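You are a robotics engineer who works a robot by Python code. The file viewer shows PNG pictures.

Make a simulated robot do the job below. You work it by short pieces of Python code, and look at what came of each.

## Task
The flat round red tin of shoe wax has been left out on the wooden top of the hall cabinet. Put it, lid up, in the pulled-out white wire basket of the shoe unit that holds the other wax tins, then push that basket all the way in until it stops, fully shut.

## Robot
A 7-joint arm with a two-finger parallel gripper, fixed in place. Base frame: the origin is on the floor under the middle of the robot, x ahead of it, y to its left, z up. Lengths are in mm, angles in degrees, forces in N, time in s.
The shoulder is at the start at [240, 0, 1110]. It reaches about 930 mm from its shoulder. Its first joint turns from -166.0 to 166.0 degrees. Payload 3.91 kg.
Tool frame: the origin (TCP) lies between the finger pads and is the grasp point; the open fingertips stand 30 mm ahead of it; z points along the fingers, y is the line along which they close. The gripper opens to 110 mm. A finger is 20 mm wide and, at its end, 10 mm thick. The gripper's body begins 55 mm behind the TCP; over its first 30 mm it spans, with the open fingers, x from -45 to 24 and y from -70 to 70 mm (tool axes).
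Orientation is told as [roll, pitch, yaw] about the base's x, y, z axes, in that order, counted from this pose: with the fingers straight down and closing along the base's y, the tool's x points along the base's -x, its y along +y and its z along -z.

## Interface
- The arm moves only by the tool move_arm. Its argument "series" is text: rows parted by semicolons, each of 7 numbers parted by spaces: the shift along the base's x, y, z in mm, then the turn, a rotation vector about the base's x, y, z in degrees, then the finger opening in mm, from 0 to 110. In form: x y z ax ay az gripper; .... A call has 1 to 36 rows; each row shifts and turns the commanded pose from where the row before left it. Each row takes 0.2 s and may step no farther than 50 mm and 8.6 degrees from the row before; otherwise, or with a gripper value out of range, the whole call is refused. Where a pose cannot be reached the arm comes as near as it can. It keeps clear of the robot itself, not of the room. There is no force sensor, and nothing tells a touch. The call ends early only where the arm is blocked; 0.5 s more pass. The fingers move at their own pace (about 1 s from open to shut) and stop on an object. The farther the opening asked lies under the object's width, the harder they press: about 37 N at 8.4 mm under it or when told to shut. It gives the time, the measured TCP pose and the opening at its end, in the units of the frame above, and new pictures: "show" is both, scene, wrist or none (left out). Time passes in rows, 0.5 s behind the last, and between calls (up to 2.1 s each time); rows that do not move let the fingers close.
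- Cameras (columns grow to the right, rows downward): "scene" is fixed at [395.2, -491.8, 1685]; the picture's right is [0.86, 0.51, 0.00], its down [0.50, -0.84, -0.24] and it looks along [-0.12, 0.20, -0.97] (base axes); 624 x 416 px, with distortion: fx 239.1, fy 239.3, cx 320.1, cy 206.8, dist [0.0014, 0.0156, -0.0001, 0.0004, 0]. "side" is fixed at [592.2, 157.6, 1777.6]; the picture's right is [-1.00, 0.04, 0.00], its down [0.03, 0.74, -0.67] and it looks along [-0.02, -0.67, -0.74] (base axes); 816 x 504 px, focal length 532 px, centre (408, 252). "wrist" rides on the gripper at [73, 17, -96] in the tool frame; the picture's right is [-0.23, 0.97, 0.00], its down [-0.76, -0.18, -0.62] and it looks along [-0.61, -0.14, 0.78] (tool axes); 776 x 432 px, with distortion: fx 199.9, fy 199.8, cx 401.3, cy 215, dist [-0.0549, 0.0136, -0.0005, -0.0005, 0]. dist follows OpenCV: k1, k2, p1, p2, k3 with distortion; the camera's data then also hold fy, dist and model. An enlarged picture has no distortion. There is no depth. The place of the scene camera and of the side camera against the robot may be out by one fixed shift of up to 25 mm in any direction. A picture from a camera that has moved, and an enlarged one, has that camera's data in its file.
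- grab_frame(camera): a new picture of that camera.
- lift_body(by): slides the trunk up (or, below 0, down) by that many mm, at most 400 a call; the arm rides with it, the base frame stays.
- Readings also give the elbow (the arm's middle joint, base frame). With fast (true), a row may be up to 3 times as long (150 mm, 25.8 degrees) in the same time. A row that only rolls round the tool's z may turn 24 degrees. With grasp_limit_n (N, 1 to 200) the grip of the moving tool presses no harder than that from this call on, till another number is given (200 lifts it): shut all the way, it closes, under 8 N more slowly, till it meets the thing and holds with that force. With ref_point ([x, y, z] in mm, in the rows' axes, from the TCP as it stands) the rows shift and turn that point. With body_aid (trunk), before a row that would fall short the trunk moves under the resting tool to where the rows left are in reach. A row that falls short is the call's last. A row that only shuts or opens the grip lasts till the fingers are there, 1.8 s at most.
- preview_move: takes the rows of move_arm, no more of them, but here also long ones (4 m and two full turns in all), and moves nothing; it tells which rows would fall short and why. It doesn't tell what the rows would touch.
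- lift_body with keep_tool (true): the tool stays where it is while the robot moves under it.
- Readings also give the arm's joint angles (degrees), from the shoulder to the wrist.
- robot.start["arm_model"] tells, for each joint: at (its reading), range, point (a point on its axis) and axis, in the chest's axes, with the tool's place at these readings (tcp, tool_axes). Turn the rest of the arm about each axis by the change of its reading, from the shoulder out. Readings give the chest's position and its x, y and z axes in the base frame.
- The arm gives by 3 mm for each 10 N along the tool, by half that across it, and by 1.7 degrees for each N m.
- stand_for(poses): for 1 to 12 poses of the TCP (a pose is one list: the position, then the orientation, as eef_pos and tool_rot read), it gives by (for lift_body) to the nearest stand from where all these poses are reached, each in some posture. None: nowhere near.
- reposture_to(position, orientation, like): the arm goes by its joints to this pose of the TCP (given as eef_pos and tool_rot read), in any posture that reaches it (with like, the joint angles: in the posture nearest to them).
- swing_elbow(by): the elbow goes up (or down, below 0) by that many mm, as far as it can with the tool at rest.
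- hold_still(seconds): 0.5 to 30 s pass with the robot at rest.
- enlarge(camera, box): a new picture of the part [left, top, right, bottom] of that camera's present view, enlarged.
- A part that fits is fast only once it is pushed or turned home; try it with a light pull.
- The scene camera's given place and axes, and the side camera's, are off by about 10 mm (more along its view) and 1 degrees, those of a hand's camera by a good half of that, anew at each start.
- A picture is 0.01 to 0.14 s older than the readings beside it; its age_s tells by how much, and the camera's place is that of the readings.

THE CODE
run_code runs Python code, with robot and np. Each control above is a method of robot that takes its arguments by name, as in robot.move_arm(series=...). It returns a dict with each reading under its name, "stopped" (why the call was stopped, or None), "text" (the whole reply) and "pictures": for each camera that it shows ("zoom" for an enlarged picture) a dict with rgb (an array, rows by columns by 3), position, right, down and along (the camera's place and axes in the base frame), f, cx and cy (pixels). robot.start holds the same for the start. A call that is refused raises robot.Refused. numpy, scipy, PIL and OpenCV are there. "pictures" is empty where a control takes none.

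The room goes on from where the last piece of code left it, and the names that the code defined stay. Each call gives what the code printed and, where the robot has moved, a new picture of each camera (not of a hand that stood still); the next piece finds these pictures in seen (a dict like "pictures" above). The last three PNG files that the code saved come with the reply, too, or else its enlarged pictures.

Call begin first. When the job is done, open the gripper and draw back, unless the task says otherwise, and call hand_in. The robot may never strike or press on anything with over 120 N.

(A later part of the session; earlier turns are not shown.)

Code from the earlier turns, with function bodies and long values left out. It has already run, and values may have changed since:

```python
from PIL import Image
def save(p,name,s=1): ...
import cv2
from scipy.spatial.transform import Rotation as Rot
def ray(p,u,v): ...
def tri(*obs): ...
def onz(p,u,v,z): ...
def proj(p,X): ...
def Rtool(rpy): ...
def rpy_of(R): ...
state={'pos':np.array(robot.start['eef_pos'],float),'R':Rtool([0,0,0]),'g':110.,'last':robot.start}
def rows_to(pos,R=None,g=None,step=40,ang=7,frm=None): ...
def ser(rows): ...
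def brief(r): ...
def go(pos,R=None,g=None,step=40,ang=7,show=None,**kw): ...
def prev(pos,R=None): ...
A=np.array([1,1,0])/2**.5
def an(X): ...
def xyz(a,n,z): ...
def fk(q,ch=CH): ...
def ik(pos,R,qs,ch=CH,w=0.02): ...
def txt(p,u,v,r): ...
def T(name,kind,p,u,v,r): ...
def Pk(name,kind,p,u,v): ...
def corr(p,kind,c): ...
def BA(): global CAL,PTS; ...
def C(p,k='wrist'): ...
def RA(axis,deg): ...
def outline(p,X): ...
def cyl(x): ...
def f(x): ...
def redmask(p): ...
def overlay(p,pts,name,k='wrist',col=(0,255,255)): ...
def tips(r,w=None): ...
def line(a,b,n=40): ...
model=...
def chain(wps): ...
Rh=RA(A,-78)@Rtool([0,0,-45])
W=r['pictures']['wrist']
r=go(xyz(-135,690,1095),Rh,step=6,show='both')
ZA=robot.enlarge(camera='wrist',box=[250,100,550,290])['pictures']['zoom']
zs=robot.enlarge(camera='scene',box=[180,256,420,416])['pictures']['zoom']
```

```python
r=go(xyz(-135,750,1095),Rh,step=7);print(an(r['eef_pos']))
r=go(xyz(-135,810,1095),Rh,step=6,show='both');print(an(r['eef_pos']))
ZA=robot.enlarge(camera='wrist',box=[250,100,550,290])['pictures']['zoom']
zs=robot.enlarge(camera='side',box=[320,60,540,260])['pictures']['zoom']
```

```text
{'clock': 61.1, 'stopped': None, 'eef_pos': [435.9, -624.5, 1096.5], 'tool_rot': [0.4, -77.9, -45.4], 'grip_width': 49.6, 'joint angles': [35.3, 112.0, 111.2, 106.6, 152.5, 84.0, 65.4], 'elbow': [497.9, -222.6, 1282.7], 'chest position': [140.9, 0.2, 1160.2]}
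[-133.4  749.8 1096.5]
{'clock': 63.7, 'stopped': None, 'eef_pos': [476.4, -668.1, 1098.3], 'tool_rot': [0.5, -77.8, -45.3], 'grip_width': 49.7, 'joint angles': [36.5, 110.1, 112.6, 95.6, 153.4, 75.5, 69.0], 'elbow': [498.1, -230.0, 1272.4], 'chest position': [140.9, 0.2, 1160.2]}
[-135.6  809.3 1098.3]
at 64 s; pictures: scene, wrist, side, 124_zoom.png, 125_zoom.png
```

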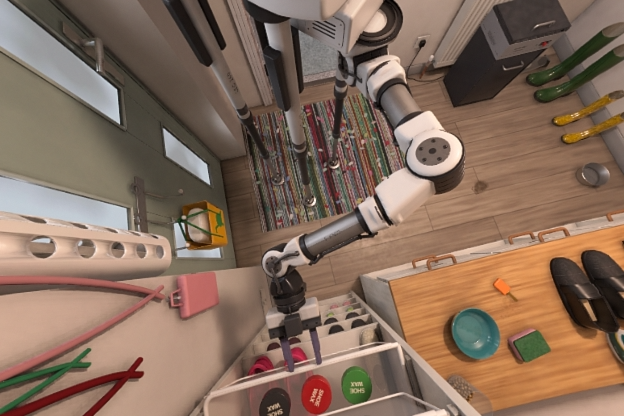

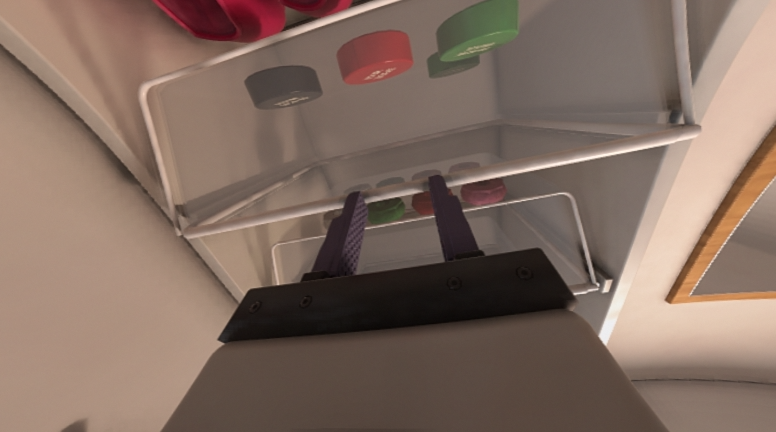

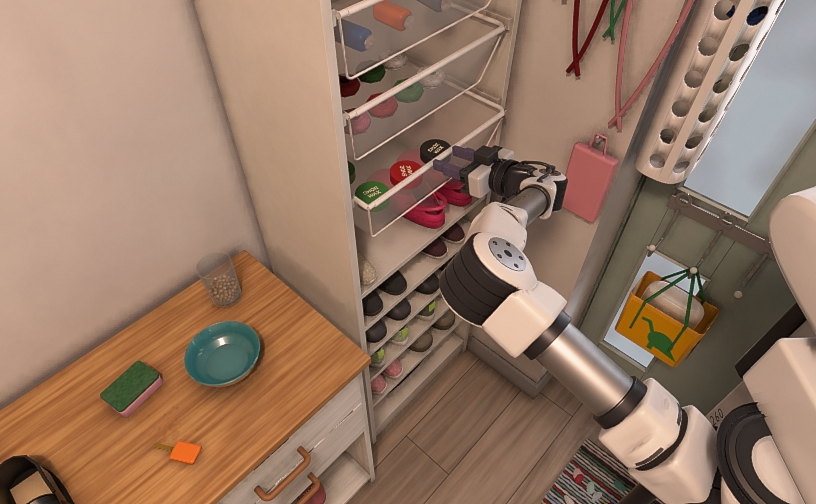

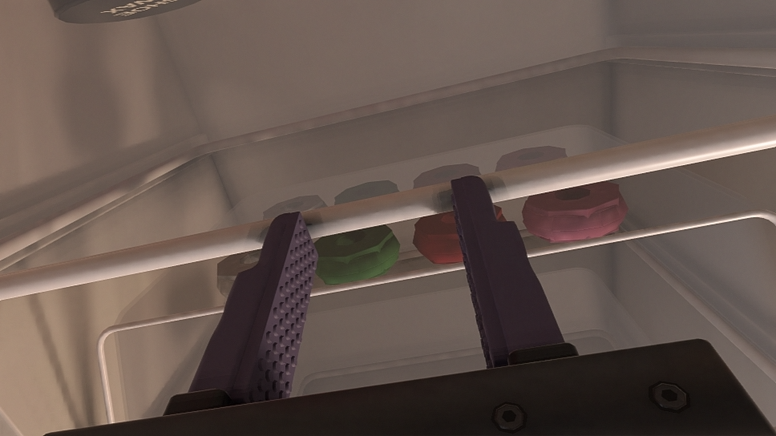

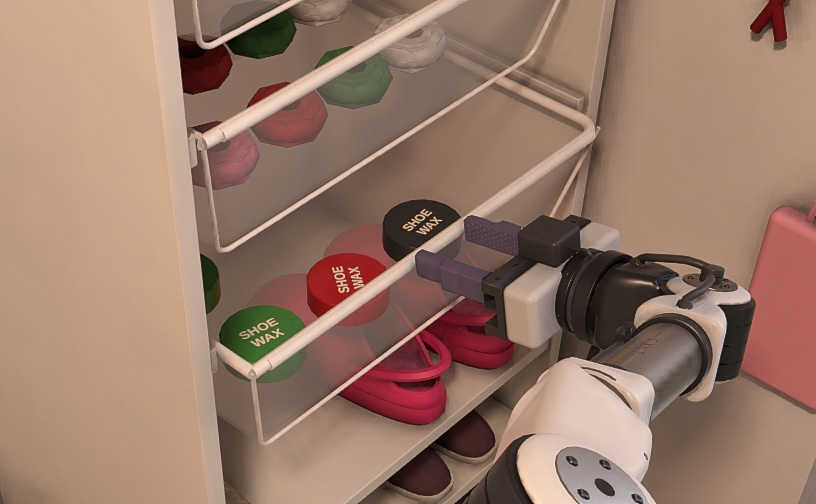

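```python
crops=[]
for n in (820,826,830,834,838,842,846,850):
    r=go(xyz(-135,n,1093.5),Rh,step=2.5)
    m=an(r['eef_pos']);print('cmd',n,'meas',m,'lag',round(n-m[1],1))
    zs=robot.enlarge(camera='side',box=[335,165,405,235])['pictures']['zoom']
    im=np.asarray(zs['rgb']).astype(np.uint8);h,w=im.shape[:2]
    crops.append(cv2.putText(cv2.resize(im[:,w//2-h//2:w//2+h//2],(300,300)),str(n),(5,25),0,.8,(255,255,0),2))
    if n-m[1]>6 or r['stopped']: break
while len(crops)%4: crops.append(crops[0]*0)
Image.fromarray(np.vstack([np.hstack(crops[i:i+4]) for i in range(0,len(crops),4)])).save('steps.png')
```

```text
{'clock': 65.2, 'stopped': None, 'eef_pos': [484.2, -674.5, 1093.9], 'tool_rot': [-0.3, -78.2, -44.7], 'grip_width': 49.6, 'joint angles': [36.9, 109.3, 113.2, 93.7, 154.1, 74.1, 69.1], 'elbow': [496.4, -233.4, 1265.1], 'chest position': [140.9, 0.3, 1160.2]}
cmd 820 meas [-134.6  819.3 1093.9] lag 0.7
{'clock': 66.1, 'stopped': None, 'eef_pos': [488.6, -679.7, 1094.0], 'tool_rot': [-0.2, -78.1, -44.8], 'grip_width': 49.6, 'joint angles': [37.1, 109.1, 113.3, 92.5, 154.1, 73.3, 69.5], 'elbow': [495.0, -233.6, 1263.6], 'chest position': [140.9, 0.2, 1160.2]}
cmd 826 meas [-135.1  826.1 1094. ] lag -0.1
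{'clock': 67.0, 'stopped': None, 'eef_pos': [492.5, -682.2, 1095.0], 'tool_rot': [-0.1, -78.0, -44.9], 'grip_width': 49.6, 'joint angles': [37.3, 109.0, 113.3, 91.7, 154.1, 72.7, 69.8], 'elbow': [493.5, -235.1, 1264.4], 'chest position': [140.8, 0.3, 1160.2]}
cmd 830 meas [-134.1  830.6 1095. ] lag -0.6
{'clock': 67.6, 'stopped': None, 'eef_pos': [493.9, -684.7, 1095.0], 'tool_rot': [0.0, -78.0, -44.9], 'grip_width': 49.7, 'joint angles': [37.3, 108.9, 113.4, 91.1, 154.1, 72.2, 70.0], 'elbow': [493.5, -235.1, 1264.4], 'chest position': [140.8, 0.2, 1160.2]}
cmd 834 meas [-134.9  833.4 1095. ] lag 0.6
{'clock': 68.3, 'stopped': None, 'eef_pos': [497.8, -687.4, 1094.1], 'tool_rot': [0.0, -78.0, -44.9], 'grip_width': 49.6, 'joint angles': [37.4, 108.7, 113.4, 90.4, 154.1, 71.6, 70.3], 'elbow': [492.8, -233.3, 1261.3], 'chest position': [140.8, 0.2, 1160.2]}
cmd 838 meas [-134.1  838.1 1094.1] lag -0.1
{'clock': 69.0, 'stopped': None, 'eef_pos': [499.2, -690.3, 1094.5], 'tool_rot': [0.1, -78.0, -44.9], 'grip_width': 49.6, 'joint angles': [37.6, 108.5, 113.5, 89.5, 154.1, 71.1, 70.6], 'elbow': [494.8, -237.2, 1262.5], 'chest position': [140.9, 0.2, 1160.2]}
cmd 842 meas [-135.1  841.1 1094.5] lag 0.9
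{'clock': 69.8, 'stopped': None, 'eef_pos': [498.9, -690.7, 1094.8], 'tool_rot': [0.0, -77.9, -44.9], 'grip_width': 49.7, 'joint angles': [37.7, 108.4, 113.5, 89.2, 153.9, 70.9, 70.7], 'elbow': [494.8, -237.2, 1262.5], 'chest position': [140.5, 0.7, 1160.2]}
cmd 846 meas [-135.6  841.2 1094.8] lag 4.8
{'clock': 70.4, 'stopped': None, 'eef_pos': [498.9, -690.7, 1094.8], 'tool_rot': [0.0, -77.7, -45.0], 'grip_width': 49.7, 'joint angles': [37.8, 108.4, 113.5, 89.0, 153.8, 70.8, 70.8], 'elbow': [493.7, -240.0, 1263.6], 'chest position': [139.0, -0.1, 1160.5]}
cmd 850 meas [-135.6  841.2 1094.8] lag 8.8
at 70 s; pictures: scene, wrist, side, steps.png
```

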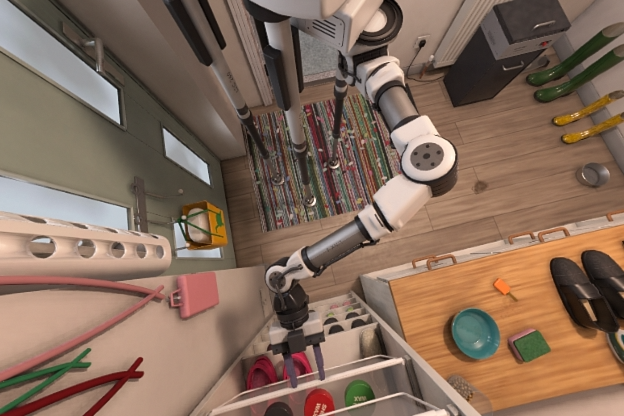

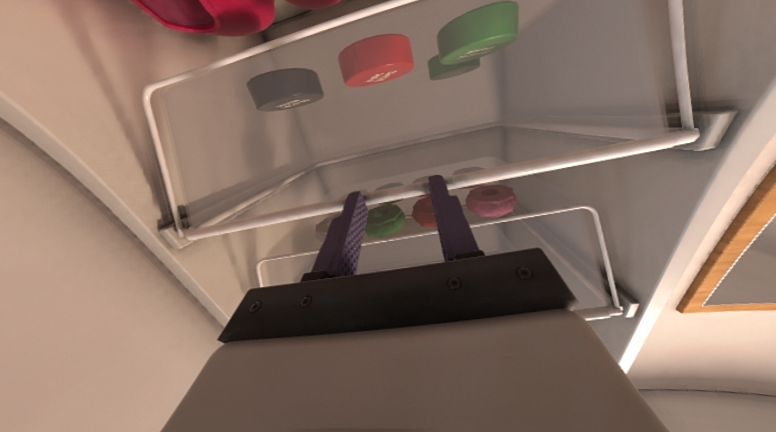

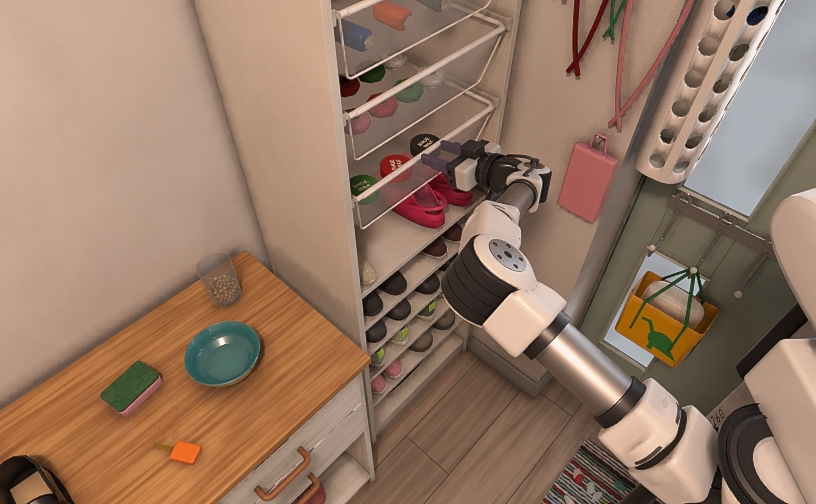

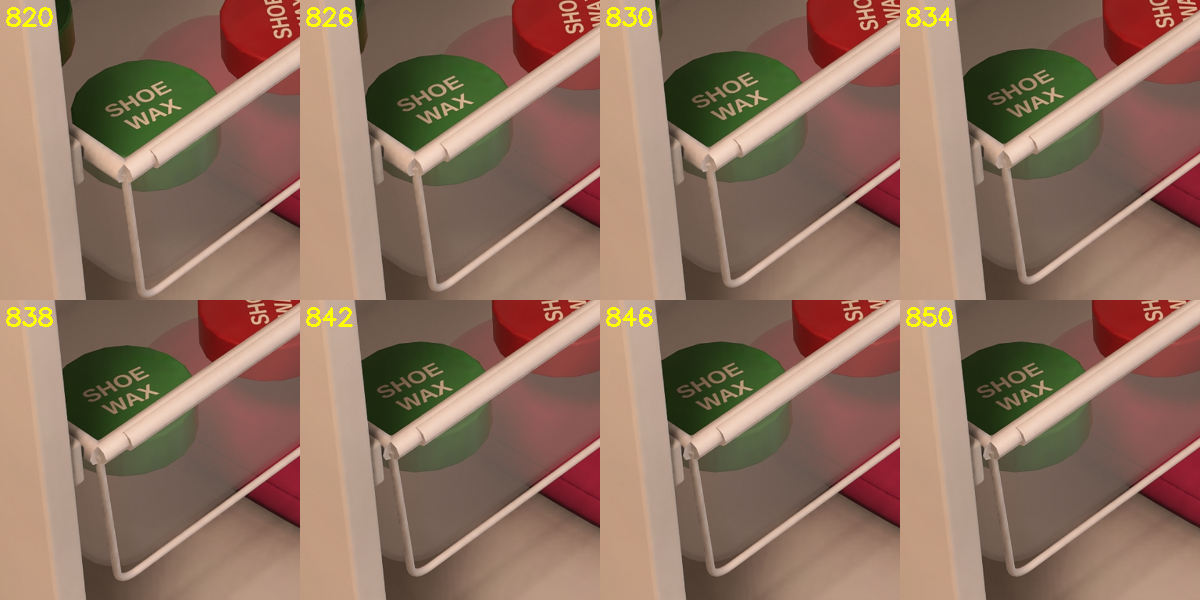

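```python
zA=robot.enlarge(camera='side',box=[335,165,405,235])['pictures']['zoom']
r=go(xyz(-135,825,1094),Rh,step=4)
r=go(xyz(-135,700,1094),Rh,step=20)
r=go(xyz(-110,640,1110),Rh,step=20,g=110)
r=robot.hold_still(seconds=3)
zB=robot.enlarge(camera='side',box=[335,165,405,235])['pictures']['zoom']
g=lambda z:cv2.cvtColor(np.asarray(z['rgb']).astype(np.uint8),cv2.COLOR_RGB2GRAY).astype(np.float32)
print('shift px',cv2.phaseCorrelate(g(zA)[150:,330:],g(zB)[150:,330:]),zA['f'])
Image.fromarray(np.hstack([np.asarray(zA['rgb'])[:,150:660],np.asarray(zB['rgb'])[:,150:660]]).astype(np.uint8)).save('ab.png')
zC=robot.enlarge(camera='side',box=[315,0,545,250])['pictures']['zoom'];save(zC,'c.png')
zD=robot.enlarge(camera='wrist',box=[240,20,580,260])['pictures']['zoom'];save(zD,'d.png')
```

```text
{'clock': 72.3, 'stopped': None, 'eef_pos': [487.4, -677.9, 1095.0], 'tool_rot': [-0.1, -77.9, -44.8], 'grip_width': 49.7, 'joint angles': [37.0, 109.2, 113.2, 92.7, 154.1, 73.3, 69.5], 'elbow': [496.2, -232.6, 1263.4], 'chest position': [139.1, -0.1, 1161.6]}
{'clock': 74.1, 'stopped': None, 'eef_pos': [400.6, -591.3, 1098.5], 'tool_rot': [-0.1, -77.9, -44.8], 'grip_width': 49.7, 'joint angles': [35.4, 113.3, 109.7, 114.1, 151.1, 90.7, 62.8], 'elbow': [494.3, -222.3, 1296.1], 'chest position': [139.1, -0.1, 1161.6]}
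{'clock': 75.4, 'stopped': None, 'eef_pos': [375.2, -530.4, 1113.0], 'tool_rot': [-0.1, -78.0, -45.0], 'grip_width': 109.8, 'joint angles': [31.8, 116.7, 105.8, 126.3, 147.8, 98.0, 59.5], 'elbow': [499.5, -196.9, 1312.8], 'chest position': [139.1, -0.2, 1161.6]}
shift px ((0.010990323967092763, 0.021050086556755332), 0.9923659751553703) 3829.1
at 78 s; pictures: scene, wrist, side, ab.png, c.png, d.png
```

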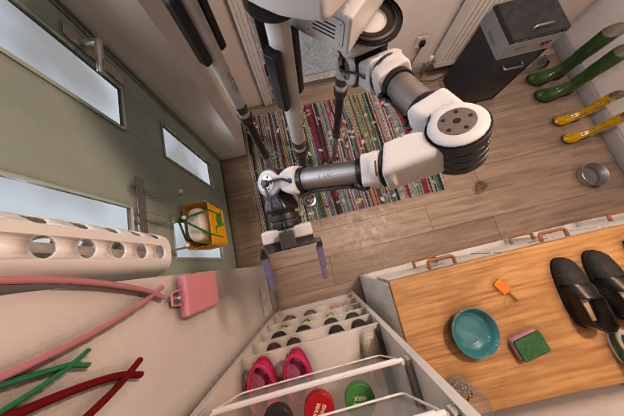

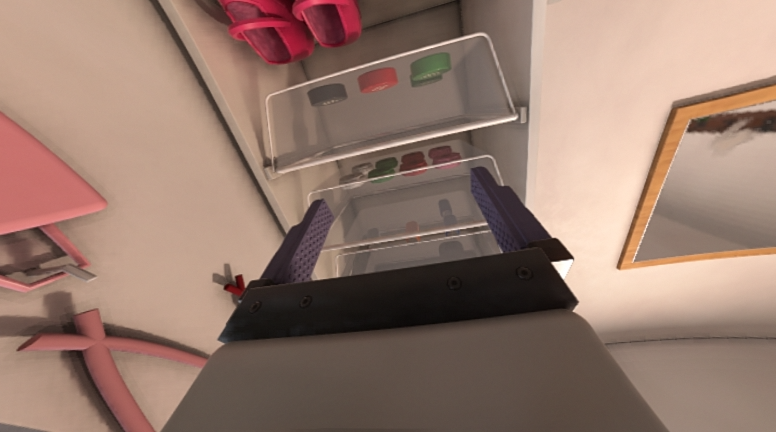

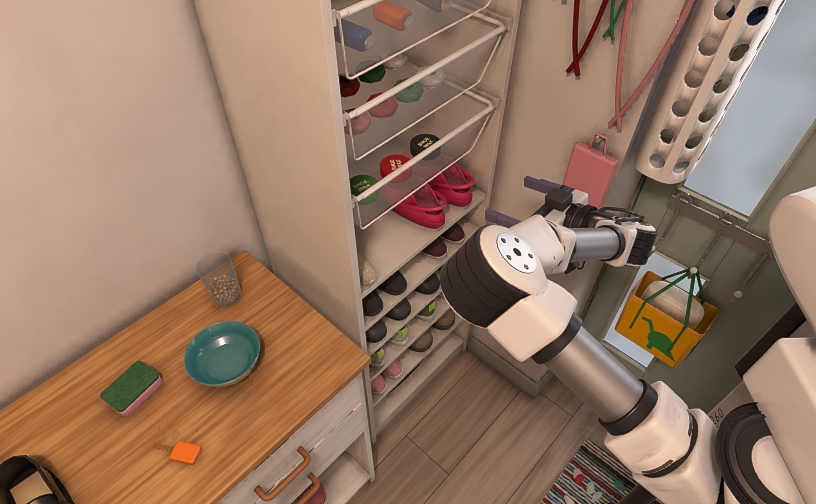

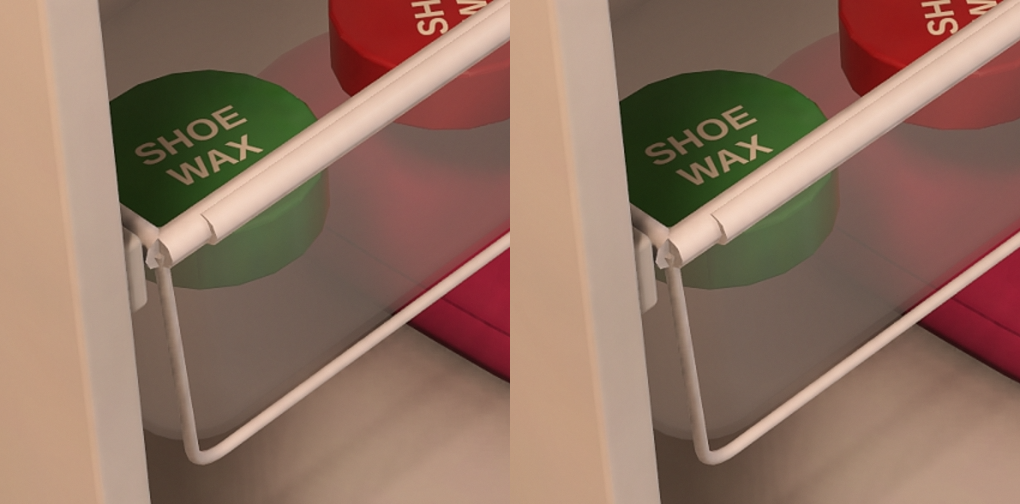

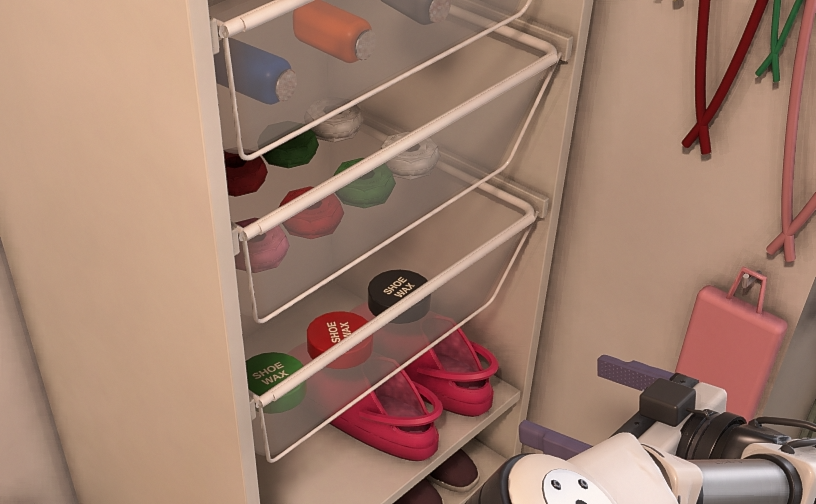

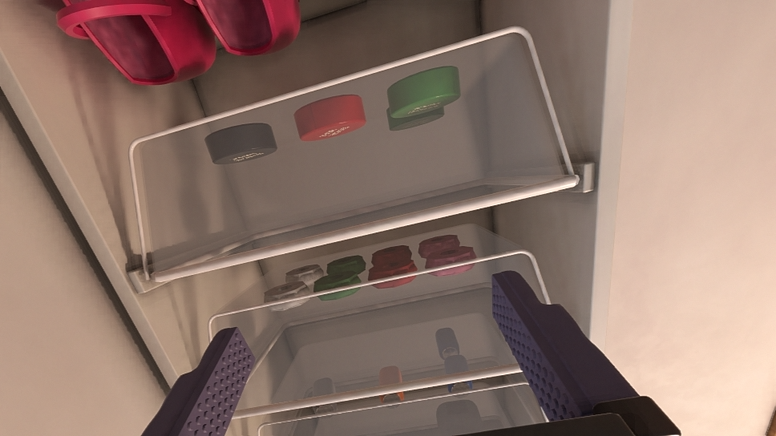

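Request:
hand_in()

```text
Handed in.
```

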